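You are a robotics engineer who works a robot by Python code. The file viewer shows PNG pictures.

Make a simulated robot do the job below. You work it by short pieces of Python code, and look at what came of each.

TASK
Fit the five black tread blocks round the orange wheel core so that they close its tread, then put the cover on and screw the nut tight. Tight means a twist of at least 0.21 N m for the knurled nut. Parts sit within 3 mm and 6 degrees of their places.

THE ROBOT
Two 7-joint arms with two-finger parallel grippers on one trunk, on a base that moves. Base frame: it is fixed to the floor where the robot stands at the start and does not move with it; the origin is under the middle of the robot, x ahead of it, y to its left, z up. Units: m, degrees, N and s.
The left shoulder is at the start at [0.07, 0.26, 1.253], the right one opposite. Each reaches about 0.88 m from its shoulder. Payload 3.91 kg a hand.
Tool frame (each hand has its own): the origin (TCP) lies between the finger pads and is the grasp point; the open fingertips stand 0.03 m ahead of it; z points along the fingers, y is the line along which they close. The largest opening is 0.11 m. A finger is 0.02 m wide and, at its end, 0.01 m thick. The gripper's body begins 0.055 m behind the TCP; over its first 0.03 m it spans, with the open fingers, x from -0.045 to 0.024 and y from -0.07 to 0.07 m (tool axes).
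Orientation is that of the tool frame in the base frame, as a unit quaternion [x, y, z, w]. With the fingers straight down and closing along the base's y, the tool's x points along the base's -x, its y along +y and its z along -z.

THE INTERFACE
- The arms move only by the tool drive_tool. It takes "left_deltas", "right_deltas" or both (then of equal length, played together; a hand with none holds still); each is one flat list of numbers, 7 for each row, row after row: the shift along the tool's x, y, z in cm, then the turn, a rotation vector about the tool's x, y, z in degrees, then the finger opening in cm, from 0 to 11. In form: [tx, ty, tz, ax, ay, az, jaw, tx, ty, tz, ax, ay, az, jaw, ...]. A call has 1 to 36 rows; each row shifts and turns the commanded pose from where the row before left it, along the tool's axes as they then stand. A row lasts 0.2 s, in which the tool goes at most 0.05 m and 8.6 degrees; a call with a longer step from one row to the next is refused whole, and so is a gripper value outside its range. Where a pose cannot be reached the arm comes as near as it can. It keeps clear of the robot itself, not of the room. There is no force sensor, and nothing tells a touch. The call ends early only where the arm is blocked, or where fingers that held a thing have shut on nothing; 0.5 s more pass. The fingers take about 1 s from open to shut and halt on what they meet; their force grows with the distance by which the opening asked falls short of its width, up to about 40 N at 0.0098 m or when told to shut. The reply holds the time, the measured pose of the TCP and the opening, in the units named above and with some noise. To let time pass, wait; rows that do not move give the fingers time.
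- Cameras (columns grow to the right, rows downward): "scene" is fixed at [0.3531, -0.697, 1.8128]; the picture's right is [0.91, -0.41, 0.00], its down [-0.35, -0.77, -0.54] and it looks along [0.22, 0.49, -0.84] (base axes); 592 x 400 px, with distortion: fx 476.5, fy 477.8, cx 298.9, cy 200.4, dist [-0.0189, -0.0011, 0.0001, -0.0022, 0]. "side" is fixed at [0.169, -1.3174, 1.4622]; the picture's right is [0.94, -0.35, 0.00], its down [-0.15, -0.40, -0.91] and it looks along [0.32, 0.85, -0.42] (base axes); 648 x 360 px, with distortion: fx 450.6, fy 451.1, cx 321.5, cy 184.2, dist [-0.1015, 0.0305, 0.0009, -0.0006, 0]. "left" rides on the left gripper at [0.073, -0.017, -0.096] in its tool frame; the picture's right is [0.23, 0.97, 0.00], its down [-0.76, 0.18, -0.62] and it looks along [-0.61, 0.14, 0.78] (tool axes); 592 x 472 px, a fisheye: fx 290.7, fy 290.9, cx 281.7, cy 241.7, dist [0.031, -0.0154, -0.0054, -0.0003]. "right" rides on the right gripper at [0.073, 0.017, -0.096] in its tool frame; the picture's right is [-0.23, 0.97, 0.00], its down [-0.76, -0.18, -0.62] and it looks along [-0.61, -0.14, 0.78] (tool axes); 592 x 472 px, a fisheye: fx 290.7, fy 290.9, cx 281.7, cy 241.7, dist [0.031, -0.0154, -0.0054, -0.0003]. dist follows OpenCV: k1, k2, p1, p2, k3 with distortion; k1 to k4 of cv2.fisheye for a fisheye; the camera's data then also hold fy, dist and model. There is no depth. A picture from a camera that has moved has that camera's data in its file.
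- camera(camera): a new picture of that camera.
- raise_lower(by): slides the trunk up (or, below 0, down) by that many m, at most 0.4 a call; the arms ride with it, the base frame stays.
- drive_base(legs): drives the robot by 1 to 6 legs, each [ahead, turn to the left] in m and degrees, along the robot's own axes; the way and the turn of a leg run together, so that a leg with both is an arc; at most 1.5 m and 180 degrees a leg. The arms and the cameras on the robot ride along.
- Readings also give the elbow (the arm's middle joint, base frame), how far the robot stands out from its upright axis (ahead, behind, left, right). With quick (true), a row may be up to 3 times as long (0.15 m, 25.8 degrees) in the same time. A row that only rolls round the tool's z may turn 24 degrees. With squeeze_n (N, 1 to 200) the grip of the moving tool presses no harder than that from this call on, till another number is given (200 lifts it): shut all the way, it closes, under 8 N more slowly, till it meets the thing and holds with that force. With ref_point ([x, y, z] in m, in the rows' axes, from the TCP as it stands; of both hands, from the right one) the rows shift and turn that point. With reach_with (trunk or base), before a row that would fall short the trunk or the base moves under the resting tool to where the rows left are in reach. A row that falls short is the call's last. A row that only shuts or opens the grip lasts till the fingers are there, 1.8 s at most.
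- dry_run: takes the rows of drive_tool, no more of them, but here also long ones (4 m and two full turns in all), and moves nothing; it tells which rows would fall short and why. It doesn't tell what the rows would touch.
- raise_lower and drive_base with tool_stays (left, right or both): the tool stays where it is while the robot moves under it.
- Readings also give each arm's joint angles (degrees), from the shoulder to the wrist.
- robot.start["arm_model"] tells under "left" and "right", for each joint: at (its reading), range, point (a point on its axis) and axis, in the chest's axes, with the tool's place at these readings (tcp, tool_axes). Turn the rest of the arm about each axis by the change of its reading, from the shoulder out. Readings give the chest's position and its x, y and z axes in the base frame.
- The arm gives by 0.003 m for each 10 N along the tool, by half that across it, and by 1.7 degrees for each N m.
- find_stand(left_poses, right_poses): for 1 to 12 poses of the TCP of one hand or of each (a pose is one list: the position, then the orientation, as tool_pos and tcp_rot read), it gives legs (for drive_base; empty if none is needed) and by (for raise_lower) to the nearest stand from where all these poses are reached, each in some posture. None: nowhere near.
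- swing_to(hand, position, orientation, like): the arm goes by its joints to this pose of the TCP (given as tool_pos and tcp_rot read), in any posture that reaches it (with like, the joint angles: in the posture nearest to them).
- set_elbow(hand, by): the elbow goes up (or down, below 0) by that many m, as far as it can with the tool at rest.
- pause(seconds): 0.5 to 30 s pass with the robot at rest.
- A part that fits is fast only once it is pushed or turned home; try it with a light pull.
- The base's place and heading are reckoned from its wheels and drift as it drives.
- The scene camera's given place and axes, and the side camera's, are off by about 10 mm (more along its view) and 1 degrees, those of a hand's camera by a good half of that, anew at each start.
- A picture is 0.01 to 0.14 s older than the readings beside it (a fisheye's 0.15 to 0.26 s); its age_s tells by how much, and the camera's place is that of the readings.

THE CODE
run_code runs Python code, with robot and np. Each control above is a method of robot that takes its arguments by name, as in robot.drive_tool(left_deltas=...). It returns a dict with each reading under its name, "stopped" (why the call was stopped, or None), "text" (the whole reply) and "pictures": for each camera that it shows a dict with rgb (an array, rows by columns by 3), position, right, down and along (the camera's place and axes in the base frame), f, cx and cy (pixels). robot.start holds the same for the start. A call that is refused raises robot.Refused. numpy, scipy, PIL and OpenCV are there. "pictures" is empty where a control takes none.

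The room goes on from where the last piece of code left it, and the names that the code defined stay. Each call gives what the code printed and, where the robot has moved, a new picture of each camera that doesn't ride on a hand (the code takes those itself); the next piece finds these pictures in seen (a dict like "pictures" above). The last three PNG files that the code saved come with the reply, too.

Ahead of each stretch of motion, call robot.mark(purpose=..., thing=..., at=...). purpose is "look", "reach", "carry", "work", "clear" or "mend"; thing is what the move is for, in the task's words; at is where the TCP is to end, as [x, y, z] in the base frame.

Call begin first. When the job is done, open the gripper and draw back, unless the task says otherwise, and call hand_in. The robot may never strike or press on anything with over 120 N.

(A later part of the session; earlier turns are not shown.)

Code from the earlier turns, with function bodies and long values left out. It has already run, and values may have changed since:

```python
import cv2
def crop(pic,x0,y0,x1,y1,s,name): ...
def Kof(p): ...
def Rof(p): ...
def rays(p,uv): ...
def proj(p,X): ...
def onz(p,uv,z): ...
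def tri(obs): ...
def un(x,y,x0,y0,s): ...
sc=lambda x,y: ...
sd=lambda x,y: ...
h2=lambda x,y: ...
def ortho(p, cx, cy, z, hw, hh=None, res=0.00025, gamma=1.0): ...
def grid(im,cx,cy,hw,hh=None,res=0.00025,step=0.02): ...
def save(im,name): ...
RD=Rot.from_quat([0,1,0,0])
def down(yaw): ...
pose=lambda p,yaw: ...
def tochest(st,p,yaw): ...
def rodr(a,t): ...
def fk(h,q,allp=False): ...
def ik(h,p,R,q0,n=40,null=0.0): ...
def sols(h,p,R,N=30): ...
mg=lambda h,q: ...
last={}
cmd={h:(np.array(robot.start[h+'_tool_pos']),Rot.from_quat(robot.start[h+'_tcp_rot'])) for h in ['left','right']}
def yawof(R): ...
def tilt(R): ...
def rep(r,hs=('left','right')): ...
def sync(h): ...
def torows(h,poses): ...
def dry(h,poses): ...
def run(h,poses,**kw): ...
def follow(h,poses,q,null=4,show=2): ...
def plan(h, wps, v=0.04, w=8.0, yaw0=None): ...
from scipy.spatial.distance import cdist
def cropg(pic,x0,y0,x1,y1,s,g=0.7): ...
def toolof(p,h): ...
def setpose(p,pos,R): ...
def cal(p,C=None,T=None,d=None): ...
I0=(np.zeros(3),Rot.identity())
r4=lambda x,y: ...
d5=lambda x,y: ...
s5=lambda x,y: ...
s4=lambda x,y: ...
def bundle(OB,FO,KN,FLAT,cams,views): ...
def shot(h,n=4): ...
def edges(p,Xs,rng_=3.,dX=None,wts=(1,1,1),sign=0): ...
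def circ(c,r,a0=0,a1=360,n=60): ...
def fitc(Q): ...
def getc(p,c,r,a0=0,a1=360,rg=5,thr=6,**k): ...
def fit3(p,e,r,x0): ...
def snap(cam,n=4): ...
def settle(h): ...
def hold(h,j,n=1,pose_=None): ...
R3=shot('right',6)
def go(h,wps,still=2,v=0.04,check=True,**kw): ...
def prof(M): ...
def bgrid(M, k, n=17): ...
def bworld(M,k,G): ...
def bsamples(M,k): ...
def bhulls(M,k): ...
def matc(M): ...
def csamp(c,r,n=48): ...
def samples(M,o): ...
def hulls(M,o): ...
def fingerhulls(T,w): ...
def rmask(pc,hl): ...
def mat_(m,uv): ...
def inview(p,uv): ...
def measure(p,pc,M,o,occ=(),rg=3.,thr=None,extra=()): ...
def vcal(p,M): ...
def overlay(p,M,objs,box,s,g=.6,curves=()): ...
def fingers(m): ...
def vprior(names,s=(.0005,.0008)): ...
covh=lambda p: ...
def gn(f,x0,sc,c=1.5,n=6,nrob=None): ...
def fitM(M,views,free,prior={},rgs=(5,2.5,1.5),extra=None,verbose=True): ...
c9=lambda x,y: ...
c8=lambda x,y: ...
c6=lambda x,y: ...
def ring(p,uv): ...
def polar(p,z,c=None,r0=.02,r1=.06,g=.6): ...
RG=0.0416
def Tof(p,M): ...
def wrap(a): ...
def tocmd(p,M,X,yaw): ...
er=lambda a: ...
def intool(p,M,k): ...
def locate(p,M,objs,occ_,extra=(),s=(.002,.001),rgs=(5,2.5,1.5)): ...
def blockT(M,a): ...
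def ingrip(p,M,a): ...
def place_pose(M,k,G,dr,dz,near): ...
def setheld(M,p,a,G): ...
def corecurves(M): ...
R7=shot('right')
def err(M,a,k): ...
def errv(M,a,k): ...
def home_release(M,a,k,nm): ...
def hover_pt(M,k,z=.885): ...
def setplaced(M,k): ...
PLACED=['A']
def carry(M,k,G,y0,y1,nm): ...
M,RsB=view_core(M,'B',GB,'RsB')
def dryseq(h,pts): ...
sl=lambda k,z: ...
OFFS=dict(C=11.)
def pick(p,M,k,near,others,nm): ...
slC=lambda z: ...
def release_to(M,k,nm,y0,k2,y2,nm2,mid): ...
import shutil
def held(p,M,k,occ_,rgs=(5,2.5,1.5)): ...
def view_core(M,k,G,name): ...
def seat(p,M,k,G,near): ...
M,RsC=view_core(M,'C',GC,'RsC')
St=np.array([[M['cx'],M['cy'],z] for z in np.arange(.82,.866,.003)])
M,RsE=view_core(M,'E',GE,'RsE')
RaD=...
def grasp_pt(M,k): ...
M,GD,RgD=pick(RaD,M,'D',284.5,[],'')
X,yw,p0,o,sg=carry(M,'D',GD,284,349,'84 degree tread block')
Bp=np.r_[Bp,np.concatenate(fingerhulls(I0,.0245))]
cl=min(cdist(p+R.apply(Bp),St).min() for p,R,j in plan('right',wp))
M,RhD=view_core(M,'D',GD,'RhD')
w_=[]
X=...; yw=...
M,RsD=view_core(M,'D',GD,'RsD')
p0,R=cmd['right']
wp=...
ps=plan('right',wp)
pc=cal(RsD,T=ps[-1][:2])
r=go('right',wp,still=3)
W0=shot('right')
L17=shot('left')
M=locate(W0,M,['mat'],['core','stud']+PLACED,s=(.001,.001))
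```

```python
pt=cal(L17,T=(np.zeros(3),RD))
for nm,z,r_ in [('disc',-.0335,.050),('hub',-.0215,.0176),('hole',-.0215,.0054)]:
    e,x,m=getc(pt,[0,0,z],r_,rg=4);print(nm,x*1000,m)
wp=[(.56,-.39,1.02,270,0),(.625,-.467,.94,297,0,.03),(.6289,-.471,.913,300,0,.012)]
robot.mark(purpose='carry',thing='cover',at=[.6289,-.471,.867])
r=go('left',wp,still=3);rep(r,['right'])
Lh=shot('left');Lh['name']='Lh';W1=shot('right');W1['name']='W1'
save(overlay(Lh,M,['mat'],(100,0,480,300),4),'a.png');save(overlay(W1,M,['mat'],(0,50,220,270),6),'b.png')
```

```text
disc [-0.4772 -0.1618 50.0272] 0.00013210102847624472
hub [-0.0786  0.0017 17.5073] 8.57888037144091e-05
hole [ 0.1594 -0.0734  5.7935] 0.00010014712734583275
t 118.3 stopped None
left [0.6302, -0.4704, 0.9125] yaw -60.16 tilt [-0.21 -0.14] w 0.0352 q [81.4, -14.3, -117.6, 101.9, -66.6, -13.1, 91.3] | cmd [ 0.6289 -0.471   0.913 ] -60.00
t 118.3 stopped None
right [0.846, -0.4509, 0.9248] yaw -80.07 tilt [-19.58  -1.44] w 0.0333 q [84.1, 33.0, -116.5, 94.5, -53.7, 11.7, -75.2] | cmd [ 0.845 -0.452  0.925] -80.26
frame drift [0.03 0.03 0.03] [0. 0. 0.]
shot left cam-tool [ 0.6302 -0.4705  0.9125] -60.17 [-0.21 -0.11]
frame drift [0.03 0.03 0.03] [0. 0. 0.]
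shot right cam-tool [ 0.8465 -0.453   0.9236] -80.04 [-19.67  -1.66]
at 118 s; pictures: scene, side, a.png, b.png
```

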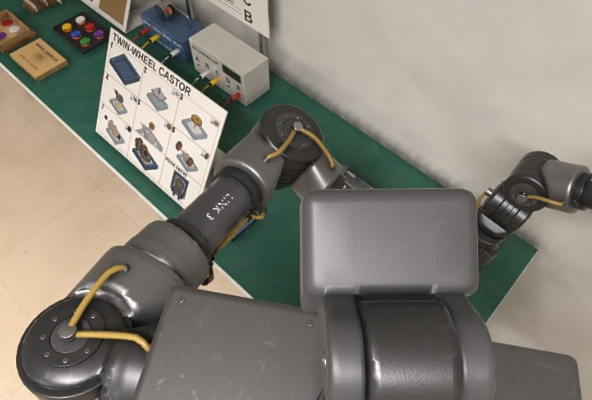

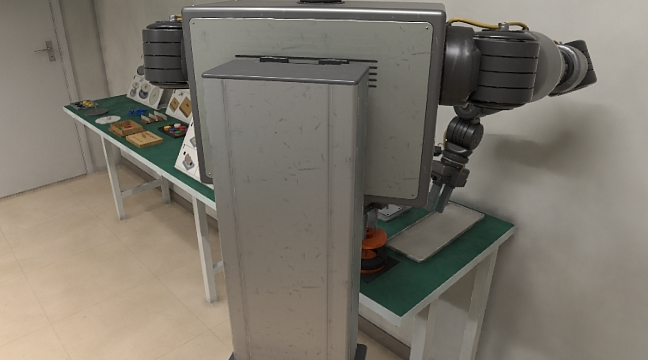

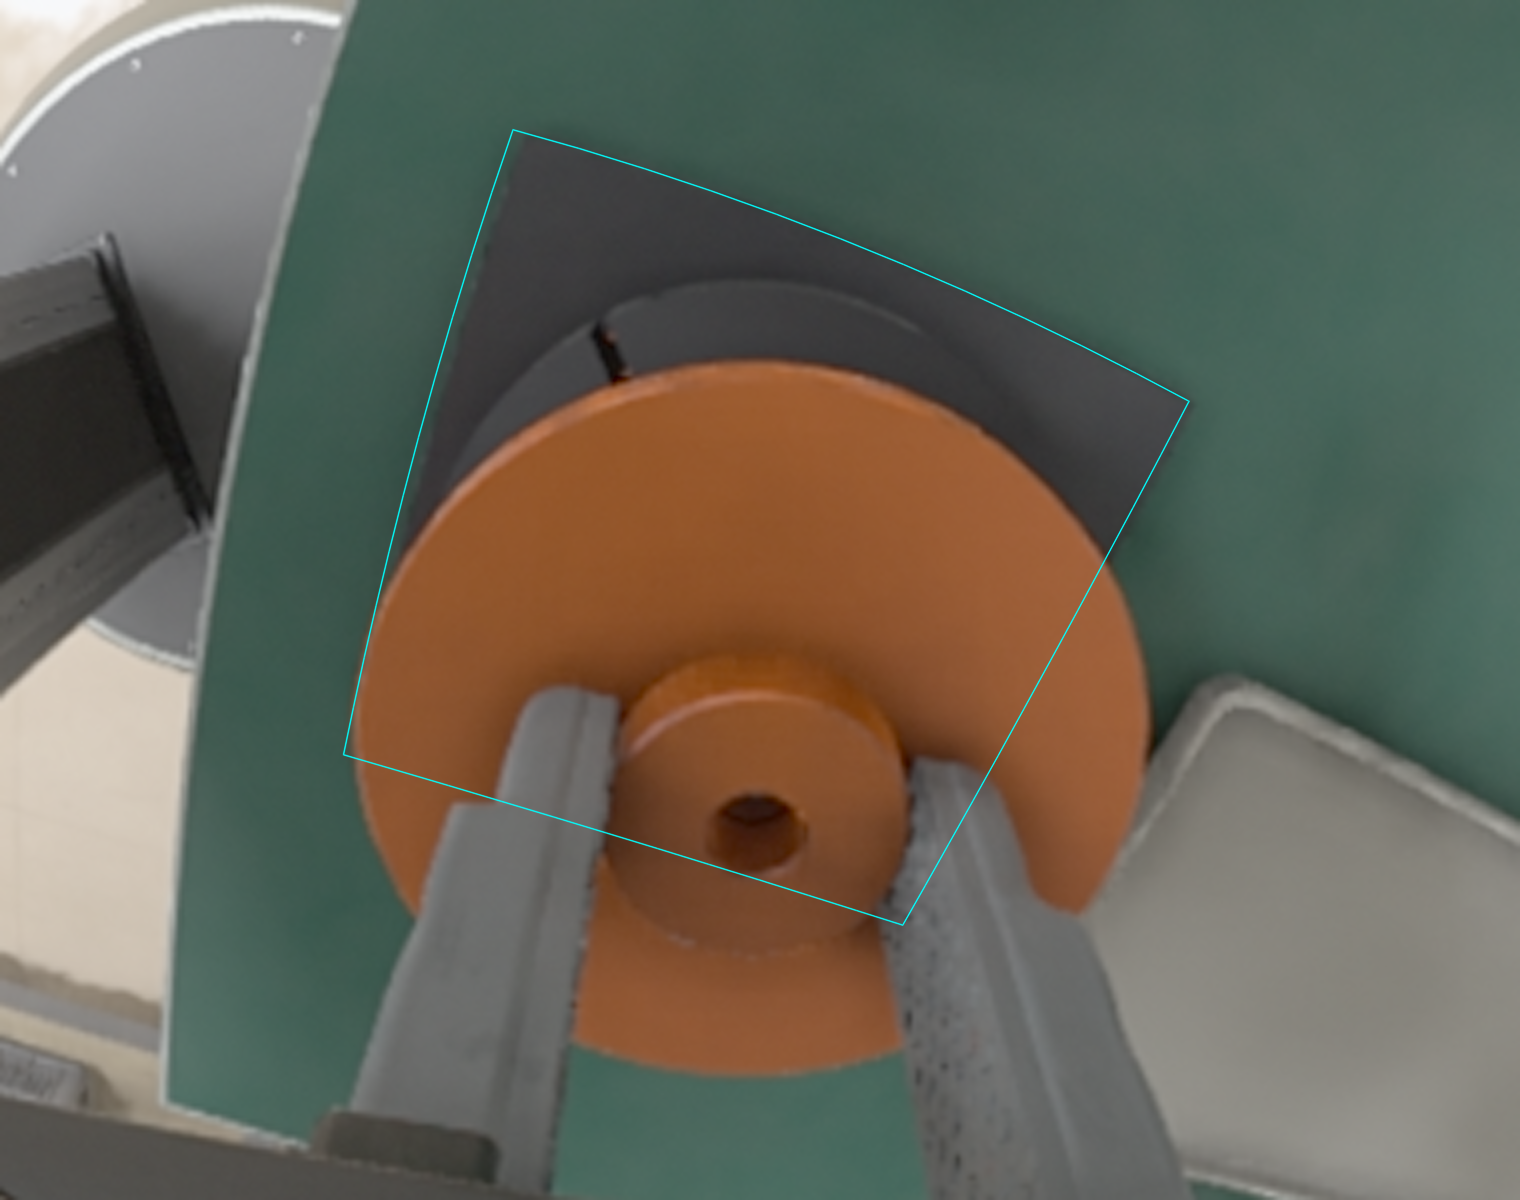

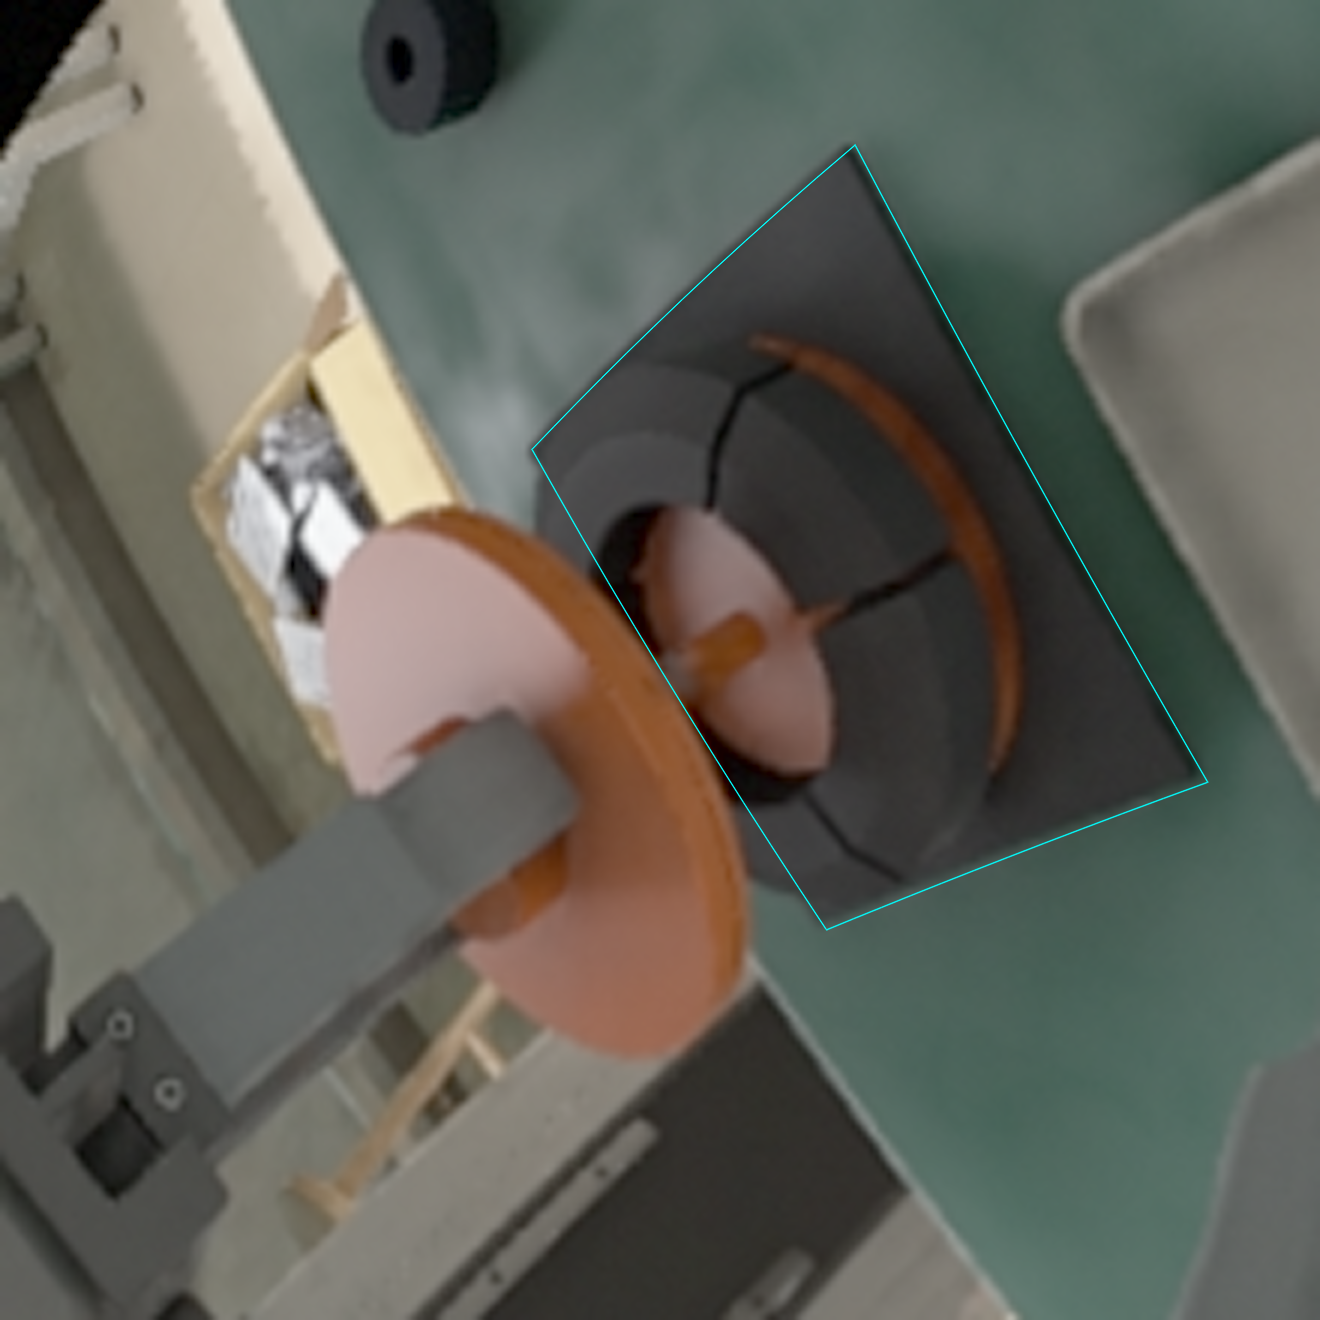

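```python
Lh['name']='Lh'
M=locate(Lh,M,['mat'],PLACED,extra=covh(Lh),s=(.0015,.001));tp,tR=Tof(Lh,M);print('tool',tp,'cover by left',tp+tR.apply([0.0002,0,.036]),'core',M['cx'],M['cy'])
M=locate(W1,M,['mat'],PLACED,extra=covh(Lh),s=(.001,.001))
def cylfit(pc,c,R_,h,occm=None,free_r=False,zs=.001,thr=8,rgs=(4,2,1.5),wts=(1,1,1)):
    x=np.array([c[0],c[1],c[2],R_,h]);x0=x.copy()
    def pts(x):return np.r_[csamp(x[:3],x[3])[0],csamp(x[:3]-[0,0,x[4]],x[3])[0]]
    for rg in rgs:
        X=pts(x);T=np.tile(csamp(x[:3],1)[1],(2,1));uv=proj(pc,X);t=proj(pc,X+T*1e-4)-uv;n=np.c_[t[:,1],-t[:,0]];n/=np.linalg.norm(n,axis=1)[:,None]
        ok=np.zeros(len(X),bool);ok[cv2.convexHull(uv.astype(np.float32),returnPoints=False).ravel()]=True;ok&=inview(pc,uv)
        if occm is not None:
            for d in(-2,0,2):ok&=~mat_(occm,uv+d*n)
        e,st=edges(pc,X,rg,dX=T,wts=wts);ok&=st>thr
        f=lambda x:np.r_[((proj(pc,pts(x))-e)*n).sum(1)[ok]/.3,(x[2]-x0[2])/zs,(x[3]-x0[3])/(.002 if free_r else .0002),(x[4]-x0[4])/.002]
        x,sd_,res=gn(f,x,np.full(5,1e-3),n=3,nrob=-3)
    print('cyl',(x*1000).round(2),(sd_*1000).round(2),ok.sum(),'%.2f'%(np.median(np.abs(res))*.3));return x
w1=vcal(W1,M);w0=vcal(W0,M);lh=vcal(Lh,M)
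x=cylfit(w1,[.630,-.4705,.879],.050,.007,rmask(w1,fingerhulls((tp,tR),.0352)),zs=.0007)
x2=cylfit(lh,[.630,-.4705,tp[2]-.0333],.050,.007,rmask(lh,fingerhulls((tp,tR),.0352)),zs=.0005)
xs=cylfit(w0,[.629,-.471,.863],.005,.018,None,zs=.0007,rgs=(2,1.5))
print('stud top px',onz(w0,un(137,186,60,130,4),.864))
for p_,uv in [(RsD,(1415,637)),(RsC,(1415,633)),(RsB,(1421,633)),(RsE,(1420,632))]:
    c_=proj(vcal(p_,M),[M['cx'],M['cy'],.82])[0].astype(int);p_['stud']=un(uv[0]-880,uv[1],c_[0]-110,max(c_[1]-105,0),4)
print(tri([(vcal(p_,M),p_['stud']) for p_ in (RsD,RsC,RsB,RsE)]))
xn=cylfit(vcal(R7,M),[.5593,-.348,.8135],.0158,.014,free_r=True,zs=.0005);xn=cylfit(w1,[.5593,-.348,.8135],.0158,.014,free_r=True,zs=.0005);xn=cylfit(vcal(R3,M),[.5593,-.348,.8135],.0158,.014,free_r=True,zs=.0005)
```

```text
n [[22]] med px 0.117
Lhd0 -0.0015(0.0001); Lhd1 -0.0009(0.0001); Lhd2 0.0011(0.0003); Lhd3 -0.0001(0.0010); Lhd4 0.0001(0.0010); Lhd5 0.0002(0.0009)
tool [ 0.6287 -0.4714  0.9136] cover by left [ 0.6284 -0.4713  0.8776] core 0.6289 -0.471
n [[14]] med px 0.094
W1d0 0.0003(0.0004); W1d1 -0.0010(0.0003); W1d2 -0.0003(0.0004); W1d3 -0.0003(0.0010); W1d4 -0.0002(0.0010); W1d5 -0.0001(0.0009)
cyl [ 626.78 -472.22  879.6    50.13    8.73] [0.94 0.36 0.46 0.16 0.26] 41 0.21
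cyl [ 627.99 -471.09  880.29   50.      6.86] [0.15 0.15 0.36 0.14 0.55] 40 0.10
cyl [ 632.4  -469.26  863.03    5.2    13.09] [1.17 0.45 0.7  0.1  0.25] 50 0.23
stud top px [[ 0.6263 -0.4717  0.864 ]]
(array([ 0.629 , -0.4712,  0.8646]), [array([ 1.1, -0.7]), array([ 1.2, -1.2]), array([ 0.3, -0.7]), array([1.9, 0.5])])
cyl [ 560.8  -347.63  813.49   15.68   12.97] [0.42 0.23 0.5  0.09 0.3 ] 50 0.15
cyl [ 559.89 -347.67  813.5    15.71   13.64] [0.84 0.12 0.5  0.13 0.31] 50 0.10
cyl [ 560.58 -347.77  813.5    15.72   12.75] [0.38 0.14 0.5  0.12 0.6 ] 49 0.10
at 118 s; pictures: none, as the robot has not moved
```

```python
cx_,cy_=.6295,-.4705
r=go('left',[(cx_,cy_,.906,300,0,.004),(cx_,cy_,.8945,300,0,.004)],still=0);print(r['chest axes'][2])
if r['left_tool_pos'][2]<.8962 and not r['stopped']:
    r=go('left',[(cx_,cy_,.872,300,0,.007),(cx_,cy_,.866,300,0,.003)],still=2);print(r['chest axes'][2])
Lc=shot('left');Lc['name']='Lc';W2=shot('right');W2['name']='W1'
M=locate(Lc,M,['mat'],PLACED,extra=covh(Lc),s=(.0015,.001));tp,tR=Tof(Lc,M);print('tool',tp)
w2=vcal(W2,M);x=cylfit(w2,[.629,-.471,tp[2]-.0335],.050,.0075,rmask(w2,fingerhulls((tp,tR),.0352)),zs=.001)
save(np.hstack([cropg(Lh,160,60,420,300,3,.7),cropg(Lc,160,60,420,300,3,.7)]),'a.png');save(cropg(W2,20,60,210,250,6),'b.png')
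```

```text
t 119.8 stopped None
left [0.6296, -0.4704, 0.8956] yaw -60.16 tilt [-0.21 -0.14] w 0.0352 q [79.4, -14.4, -119.1, 99.4, -65.4, -14.1, 89.2] | cmd [ 0.6295 -0.4705  0.8945] -60.00
[0.0002, 0.0001, 1.0]
t 121.7 stopped None
left [0.63, -0.4715, 0.8692] yaw -60.16 tilt [-0.16 -0.04] w 0.0352 q [74.6, -13.5, -118.8, 95.4, -66.2, -17.1, 85.0] | cmd [ 0.6295 -0.4705  0.866 ] -60.00
[-0.0003, -0.0003, 1.0]
frame drift [0.03 0.06 0.04] [0. 0. 0.]
shot left cam-tool [ 0.631  -0.4704  0.8697] -60.19 [-0.02 -0.1 ]
frame drift [0.02 0.04 0.02] [0. 0. 0.]
shot right cam-tool [ 0.8459 -0.4535  0.9239] -80.04 [-19.64  -1.64]
n [[30]] med px 0.094
Lcd0 -0.0011(0.0001); Lcd1 0.0002(0.0001); Lcd2 0.0001(0.0001); Lcd3 0.0000(0.0009); Lcd4 0.0000(0.0010); Lcd5 0.0003(0.0007)
tool [ 0.6294 -0.4707  0.8695]
cyl [ 628.82 -470.86  836.18   50.02    8.18] [0.93 0.36 0.62 0.16 0.3 ] 42 0.09
at 122 s; pictures: scene, side, a.png, b.png
```

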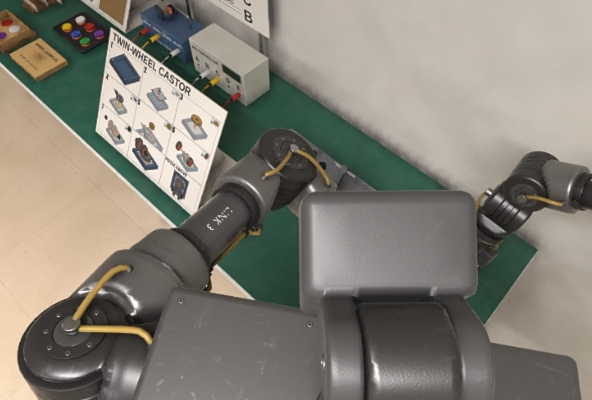

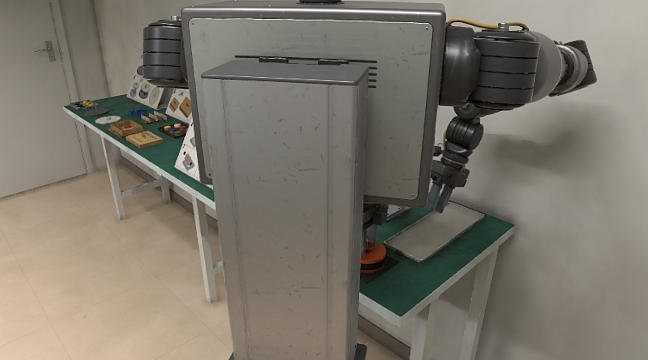

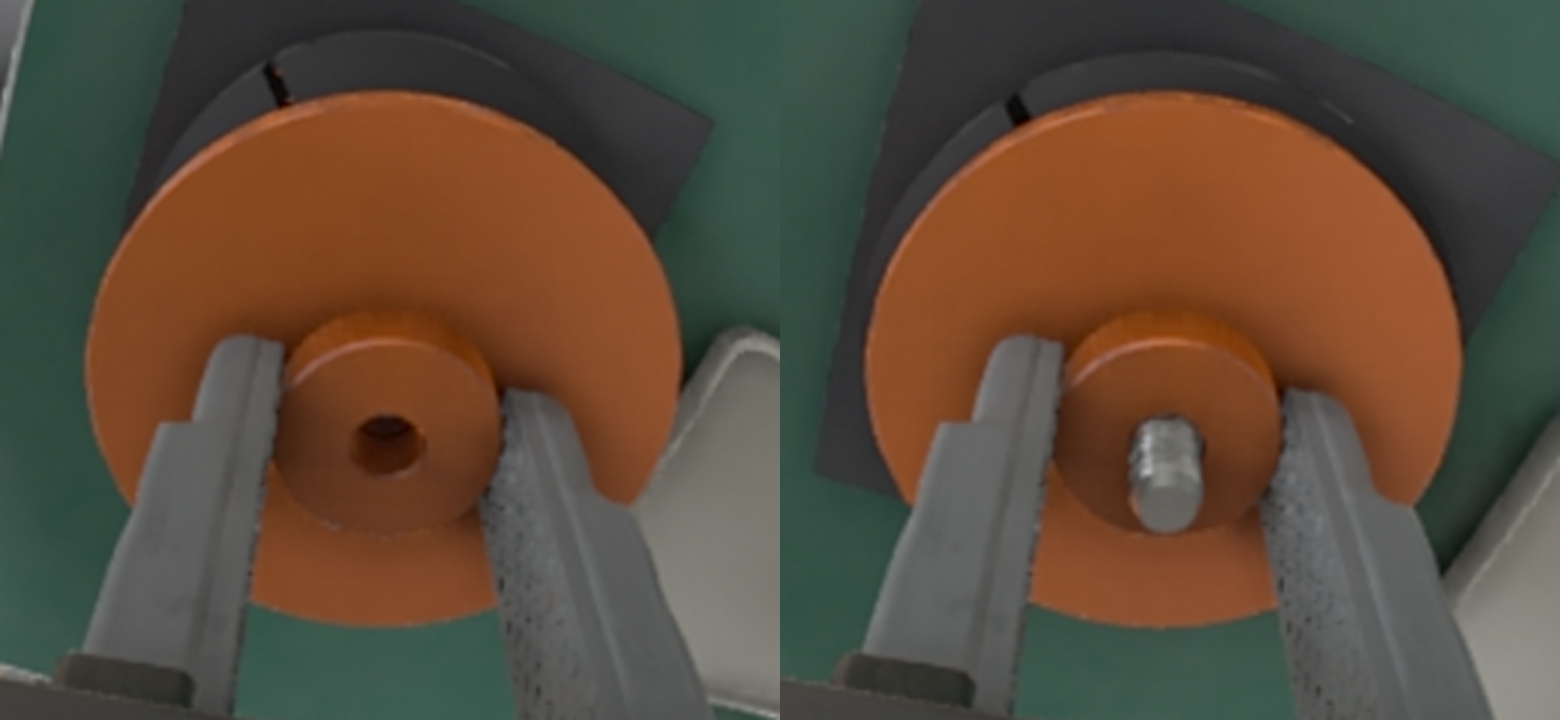

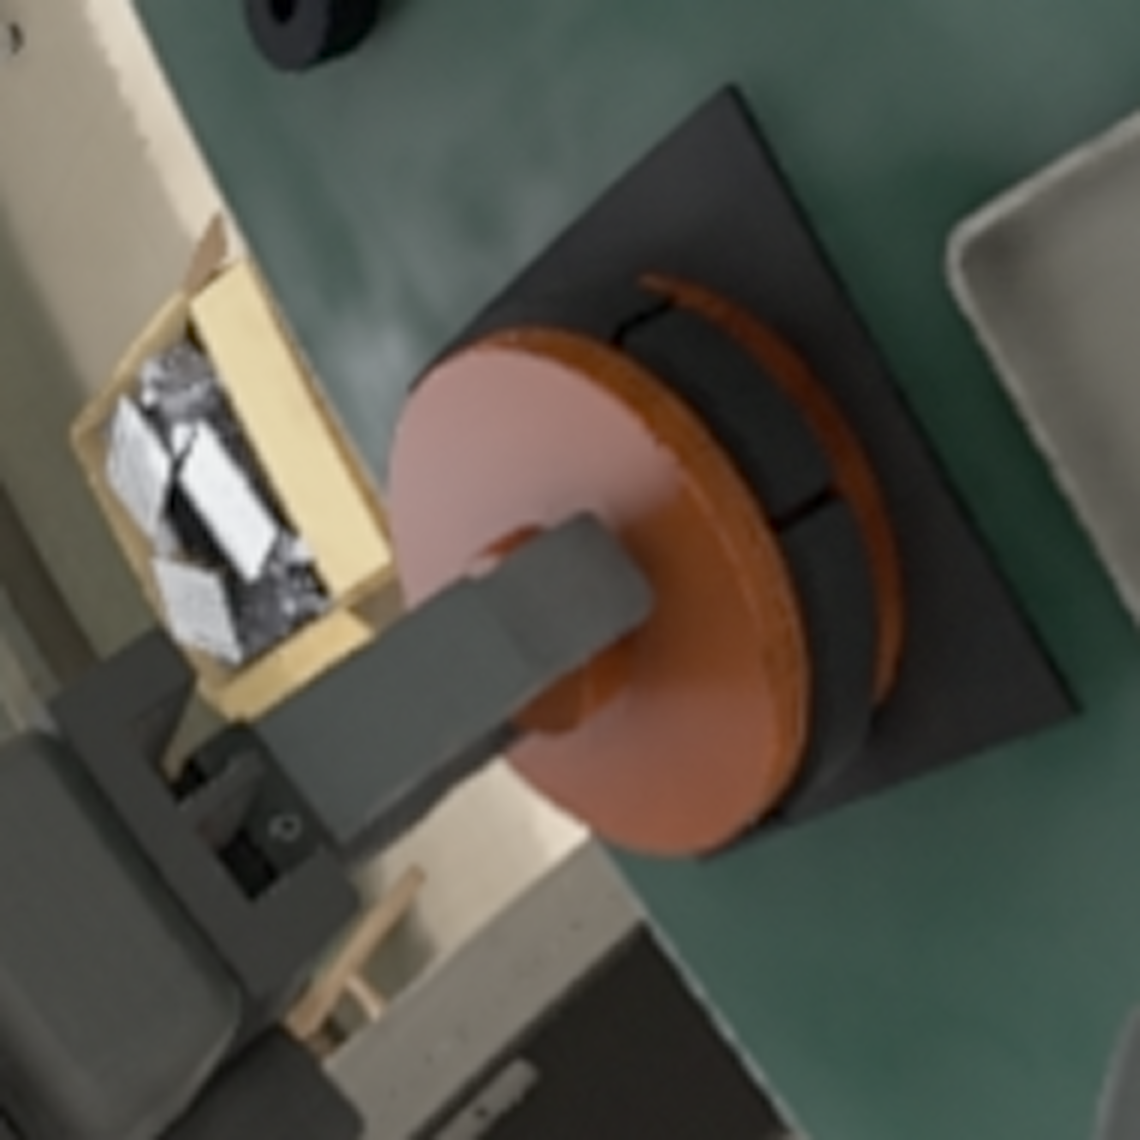

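```python
p0,R=cmd['left']
robot.mark(purpose='clear',thing='cover',at=[.6295,-.4705,.905])
run('left',[(p0+[0,0,.0025],R,0),(p0+[0,0,.0025],R,5.2)])
robot.mark(purpose='reach',thing='knurled nut',at=[.5604,-.3477,.834])
r=go('left',[(p0[0],p0[1],.895,306,5.2,.018),(.612,-.44,.915,322,5.2,.025),(.567,-.359,.895,352,5.2,.03),(.5604,-.3477,.868,360,5.2,.015)],still=3)
Ln=shot('left');Ln['name']='Ln';W3=shot('right');W3['name']='W1';W3['T']=W1['T']
xn=cylfit(cal(Ln),[.5604,-.3477,.8135],.0157,.0137,rmask(cal(Ln),fingerhulls(Ln['T'],.052)),zs=.001);print(Ln['T'][0])
save(overlay(Ln,M,['mat'],(0,0,592,330),3),'a.png');save(cropg(W3,20,30,230,240,6),'b.png')
x=cylfit(vcal(W3,M),[.629,-.471,.836],.050,.008,zs=.001)
```

```text
t 122.6 stopped None
left [0.6307, -0.4699, 0.8685] yaw -60.16 tilt [-0.16 -0.04] w 0.0522 q [74.5, -13.5, -118.9, 95.3, -66.1, -17.1, 84.8] | cmd [ 0.6295 -0.4705  0.8685] -60.00
t 125.7 stopped None
left [0.5605, -0.3492, 0.8668] yaw -0.00 tilt [0.11 0.11] w 0.0522 q [74.2, 8.8, -115.5, 103.8, -66.1, -21.9, 130.0] | cmd [ 0.5604 -0.3477  0.868 ] -0.00
frame drift [0.05 0.03 0.05] [0. 0. 0.]
shot left cam-tool [ 0.5602 -0.3472  0.8674] 0.12 [0.21 0.08]
frame drift [0.02 0.02 0.02] [0. 0. 0.]
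shot right cam-tool [ 0.846  -0.4514  0.9226] -79.96 [-19.56  -1.53]
cyl [ 560.24 -347.28  813.9    15.86   12.06] [0.43 0.13 0.88 0.1  0.46] 40 0.24
[ 0.5604 -0.3482  0.8671]
cyl [ 629.42 -471.07  836.18   50.03    8.03] [0.92 0.36 0.62 0.17 0.28] 47 0.09
at 126 s; pictures: scene, side, a.png, b.png
```

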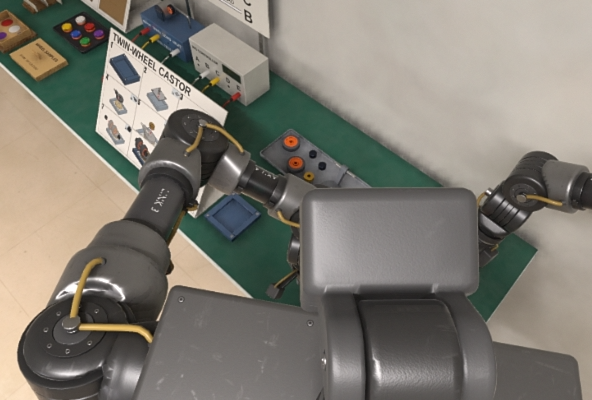

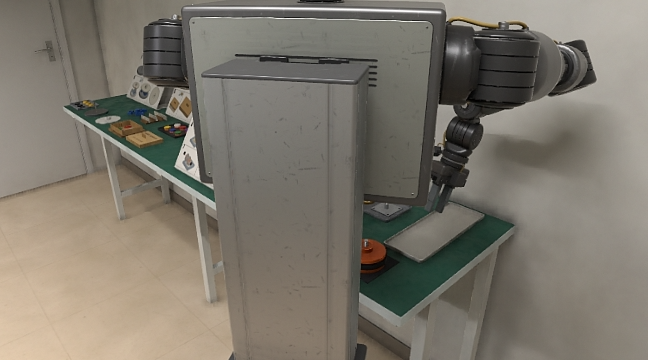

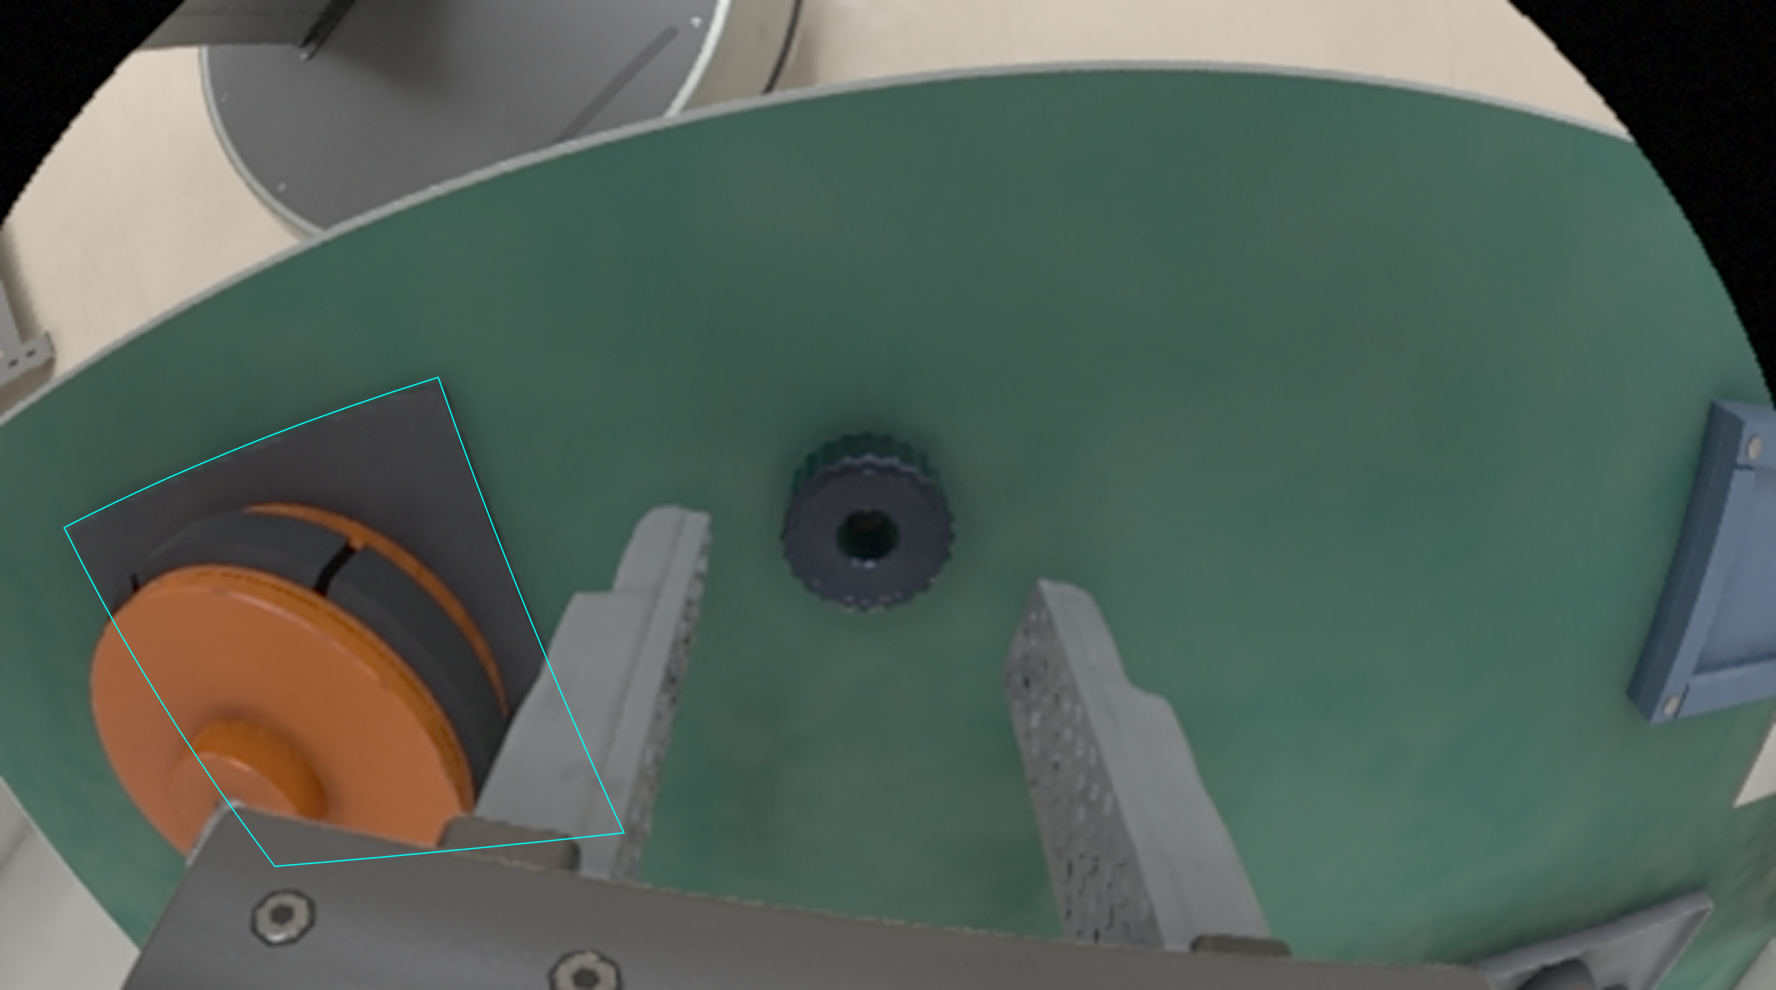

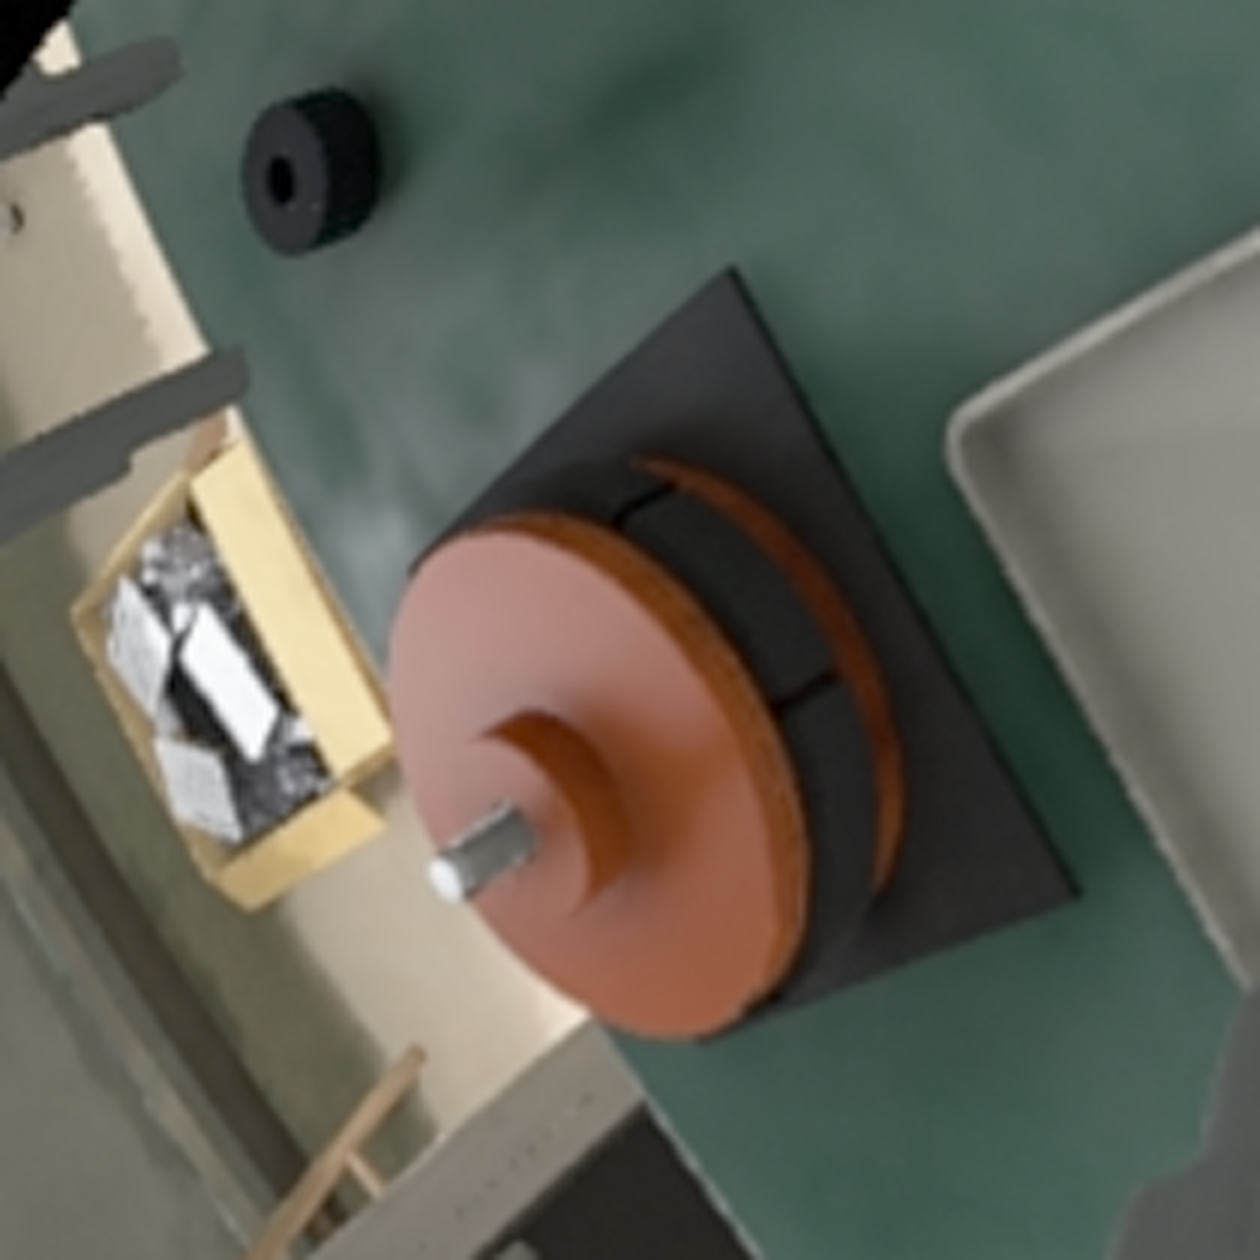

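```python
r=go('left',[(.5603,-.3471,.8345,360,5.2,.011)],still=1)
Ln2=shot('left',2);xn=cylfit(cal(Ln2),[.5603,-.3473,.8135],.0158,.013,rmask(cal(Ln2),fingerhulls(Ln2['T'],.052)),zs=.002);d=xn[:2]-Ln2['T'][0][:2];print(d)
uv=proj(cal(Ln2),circ(xn[:3],.011,n=20)).round().astype(int);col=Ln2['rgb'][uv[:,1],uv[:,0]];print(col.mean(0))
if np.abs(d).max()<.002 and (col[:,2]>col[:,1]-4).mean()>.9:
    r=run('left',hold('left',0,2),squeeze_n=30)
Ln3=shot('left');pt=cal(Ln3,T=(np.zeros(3),RD))
xt=cylfit(pt,[0,0,-.0208],.0158,.013,rmask(pt,fingerhulls((np.zeros(3),RD),last['left_width'])),zs=.0007)
print(getc(pt,[0,0,xt[2]],.0055,rg=4)[1:]);save(cropg(Ln3,200,120,380,280,7,.6),'a.png')
```

```text
t 127.0 stopped None
left [0.5617, -0.3481, 0.8344] yaw -0.00 tilt [0.11 0.11] w 0.0522 q [70.5, 8.3, -116.8, 98.1, -63.0, -23.3, 124.9] | cmd [ 0.5603 -0.3471  0.8345] -0.00
frame drift [0.06] [0. 0. 0.]
shot left cam-tool [ 0.5629 -0.3474  0.8342] 0.11 [0.19 0.05]
cyl [ 559.67 -347.55  812.08   15.71   11.44] [0.71 0.21 1.2  0.16 0.39] 30 0.23
[-0.0026  0.0002]
[17.075 19.15  23.575]
frame drift [0.07 0.06 0.06] [0. 0. 0.]
shot left cam-tool [ 0.5629 -0.3474  0.8342] 0.11 [0.19 0.05]
cyl [ -3.24   0.02 -21.19  15.58  11.49] [0.38 0.12 0.63 0.09 0.35] 30 0.24
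(array([-0.0025, -0.    ,  0.0054]), np.float64(0.00023797165227837803))
at 127 s; pictures: scene, side, a.png
```

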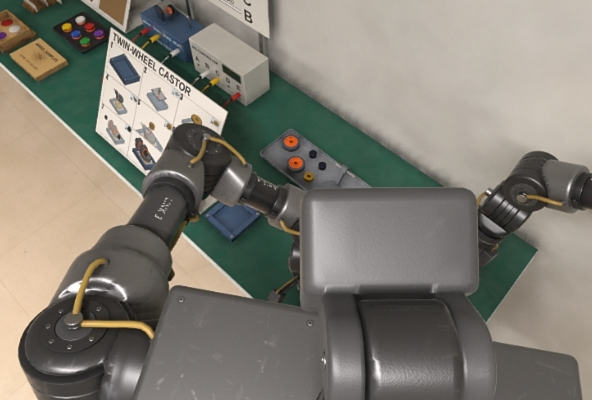

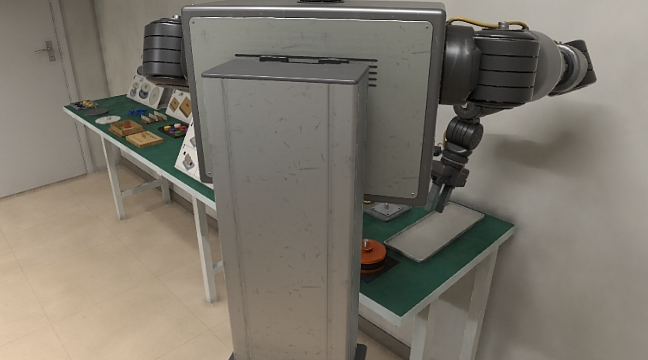

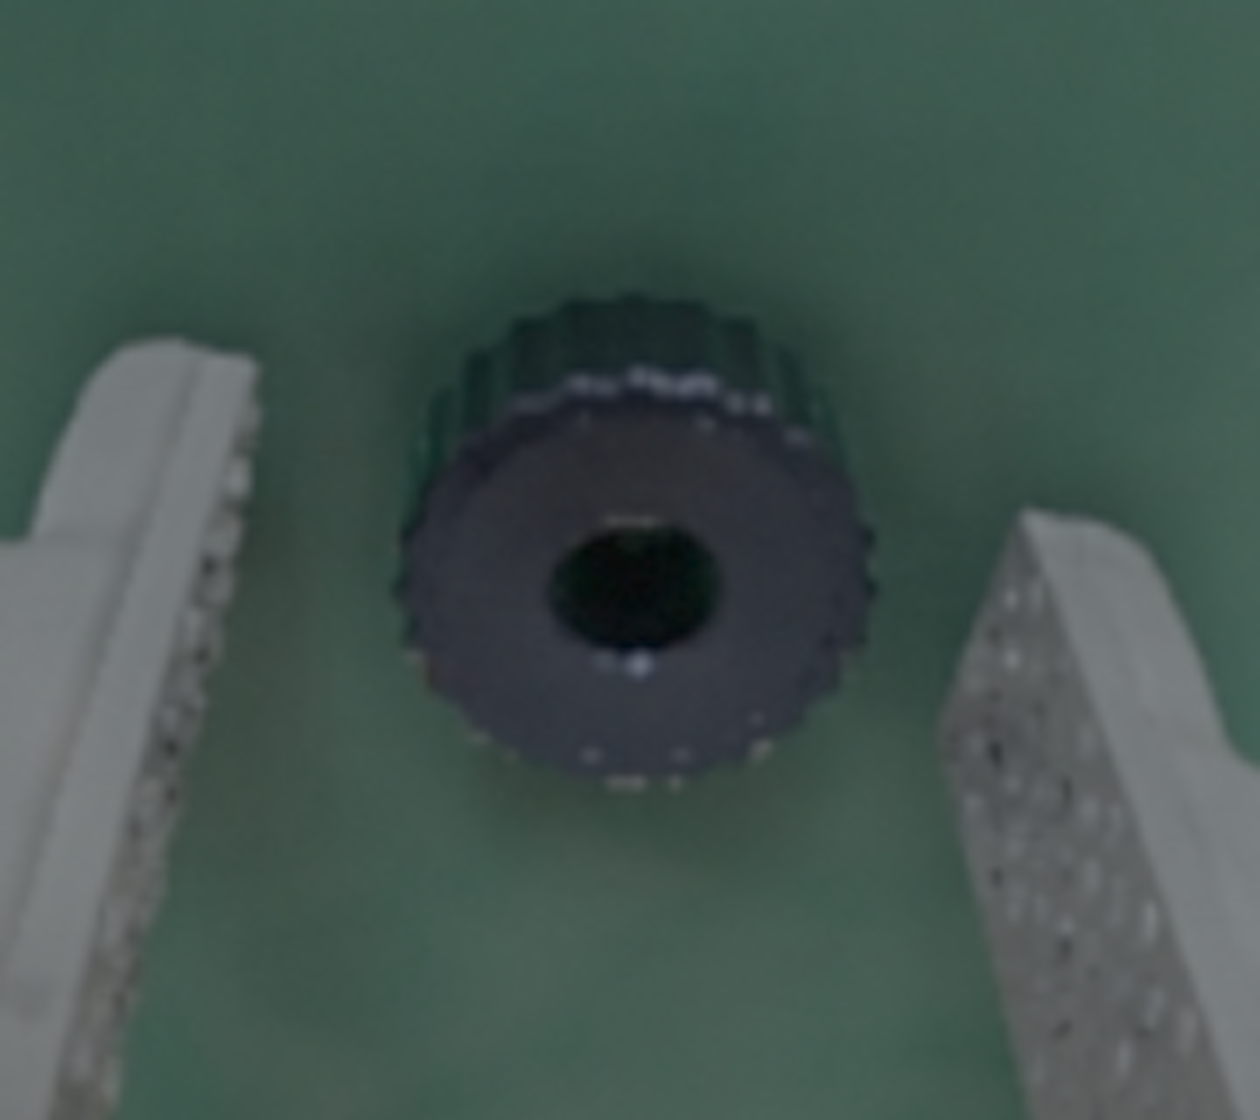

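```python
p0,R=cmd['left'];p1=p0+[-.0019,0,-.0005]
r=run('left',[(p1,R,5.2),(p1,R,0),(p1,R,0)],squeeze_n=30)
Ln3=shot('left');pt=cal(Ln3,T=(np.zeros(3),RD))
def nutin(p,z=-.0203):
    pt=cal(p,T=(np.zeros(3),RD));e,x,m=getc(pt,[0,0,z],.0055,rg=4);print('nut hole in tool (x,y,r mm)',-x[0]*1e3,x[1]*1e3,x[2]*1e3);return np.array([-x[0],x[1],0])
NO=nutin(Ln3);save(cropg(Ln3,200,120,380,280,7,.6),'a.png')
Ln3['name']='Ln3';M=locate(Ln3,M,['mat'],PLACED,extra=[circ([.629,-.471,.836],.052)],s=(.001,.001));print(Tof(Ln3,M)[0])
```

```text
t 128.5 stopped None
left [0.5604, -0.348, 0.8333] yaw -0.00 tilt [0.11 0.11] w 0.0305 q [70.5, 8.6, -116.8, 98.4, -62.9, -23.5, 124.9] | cmd [ 0.5584 -0.3471  0.834 ] -0.00
frame drift [0.05 0.08 0.05] [0. 0. 0.]
shot left cam-tool [ 0.5609 -0.3468  0.8343] 0.03 [0.16 0.2 ]
nut hole in tool (x,y,r mm) -0.34880043163379104 -0.4635660615148073 5.638108127347576
n [[18]] med px 0.176
Ln3d0 -0.0010(0.0002); Ln3d1 -0.0012(0.0003); Ln3d2 -0.0002(0.0005); Ln3d3 0.0000(0.0010); Ln3d4 0.0002(0.0010); Ln3d5 0.0000(0.0009)
[ 0.5597 -0.3486  0.8336]
at 129 s; pictures: scene, side, a.png
```

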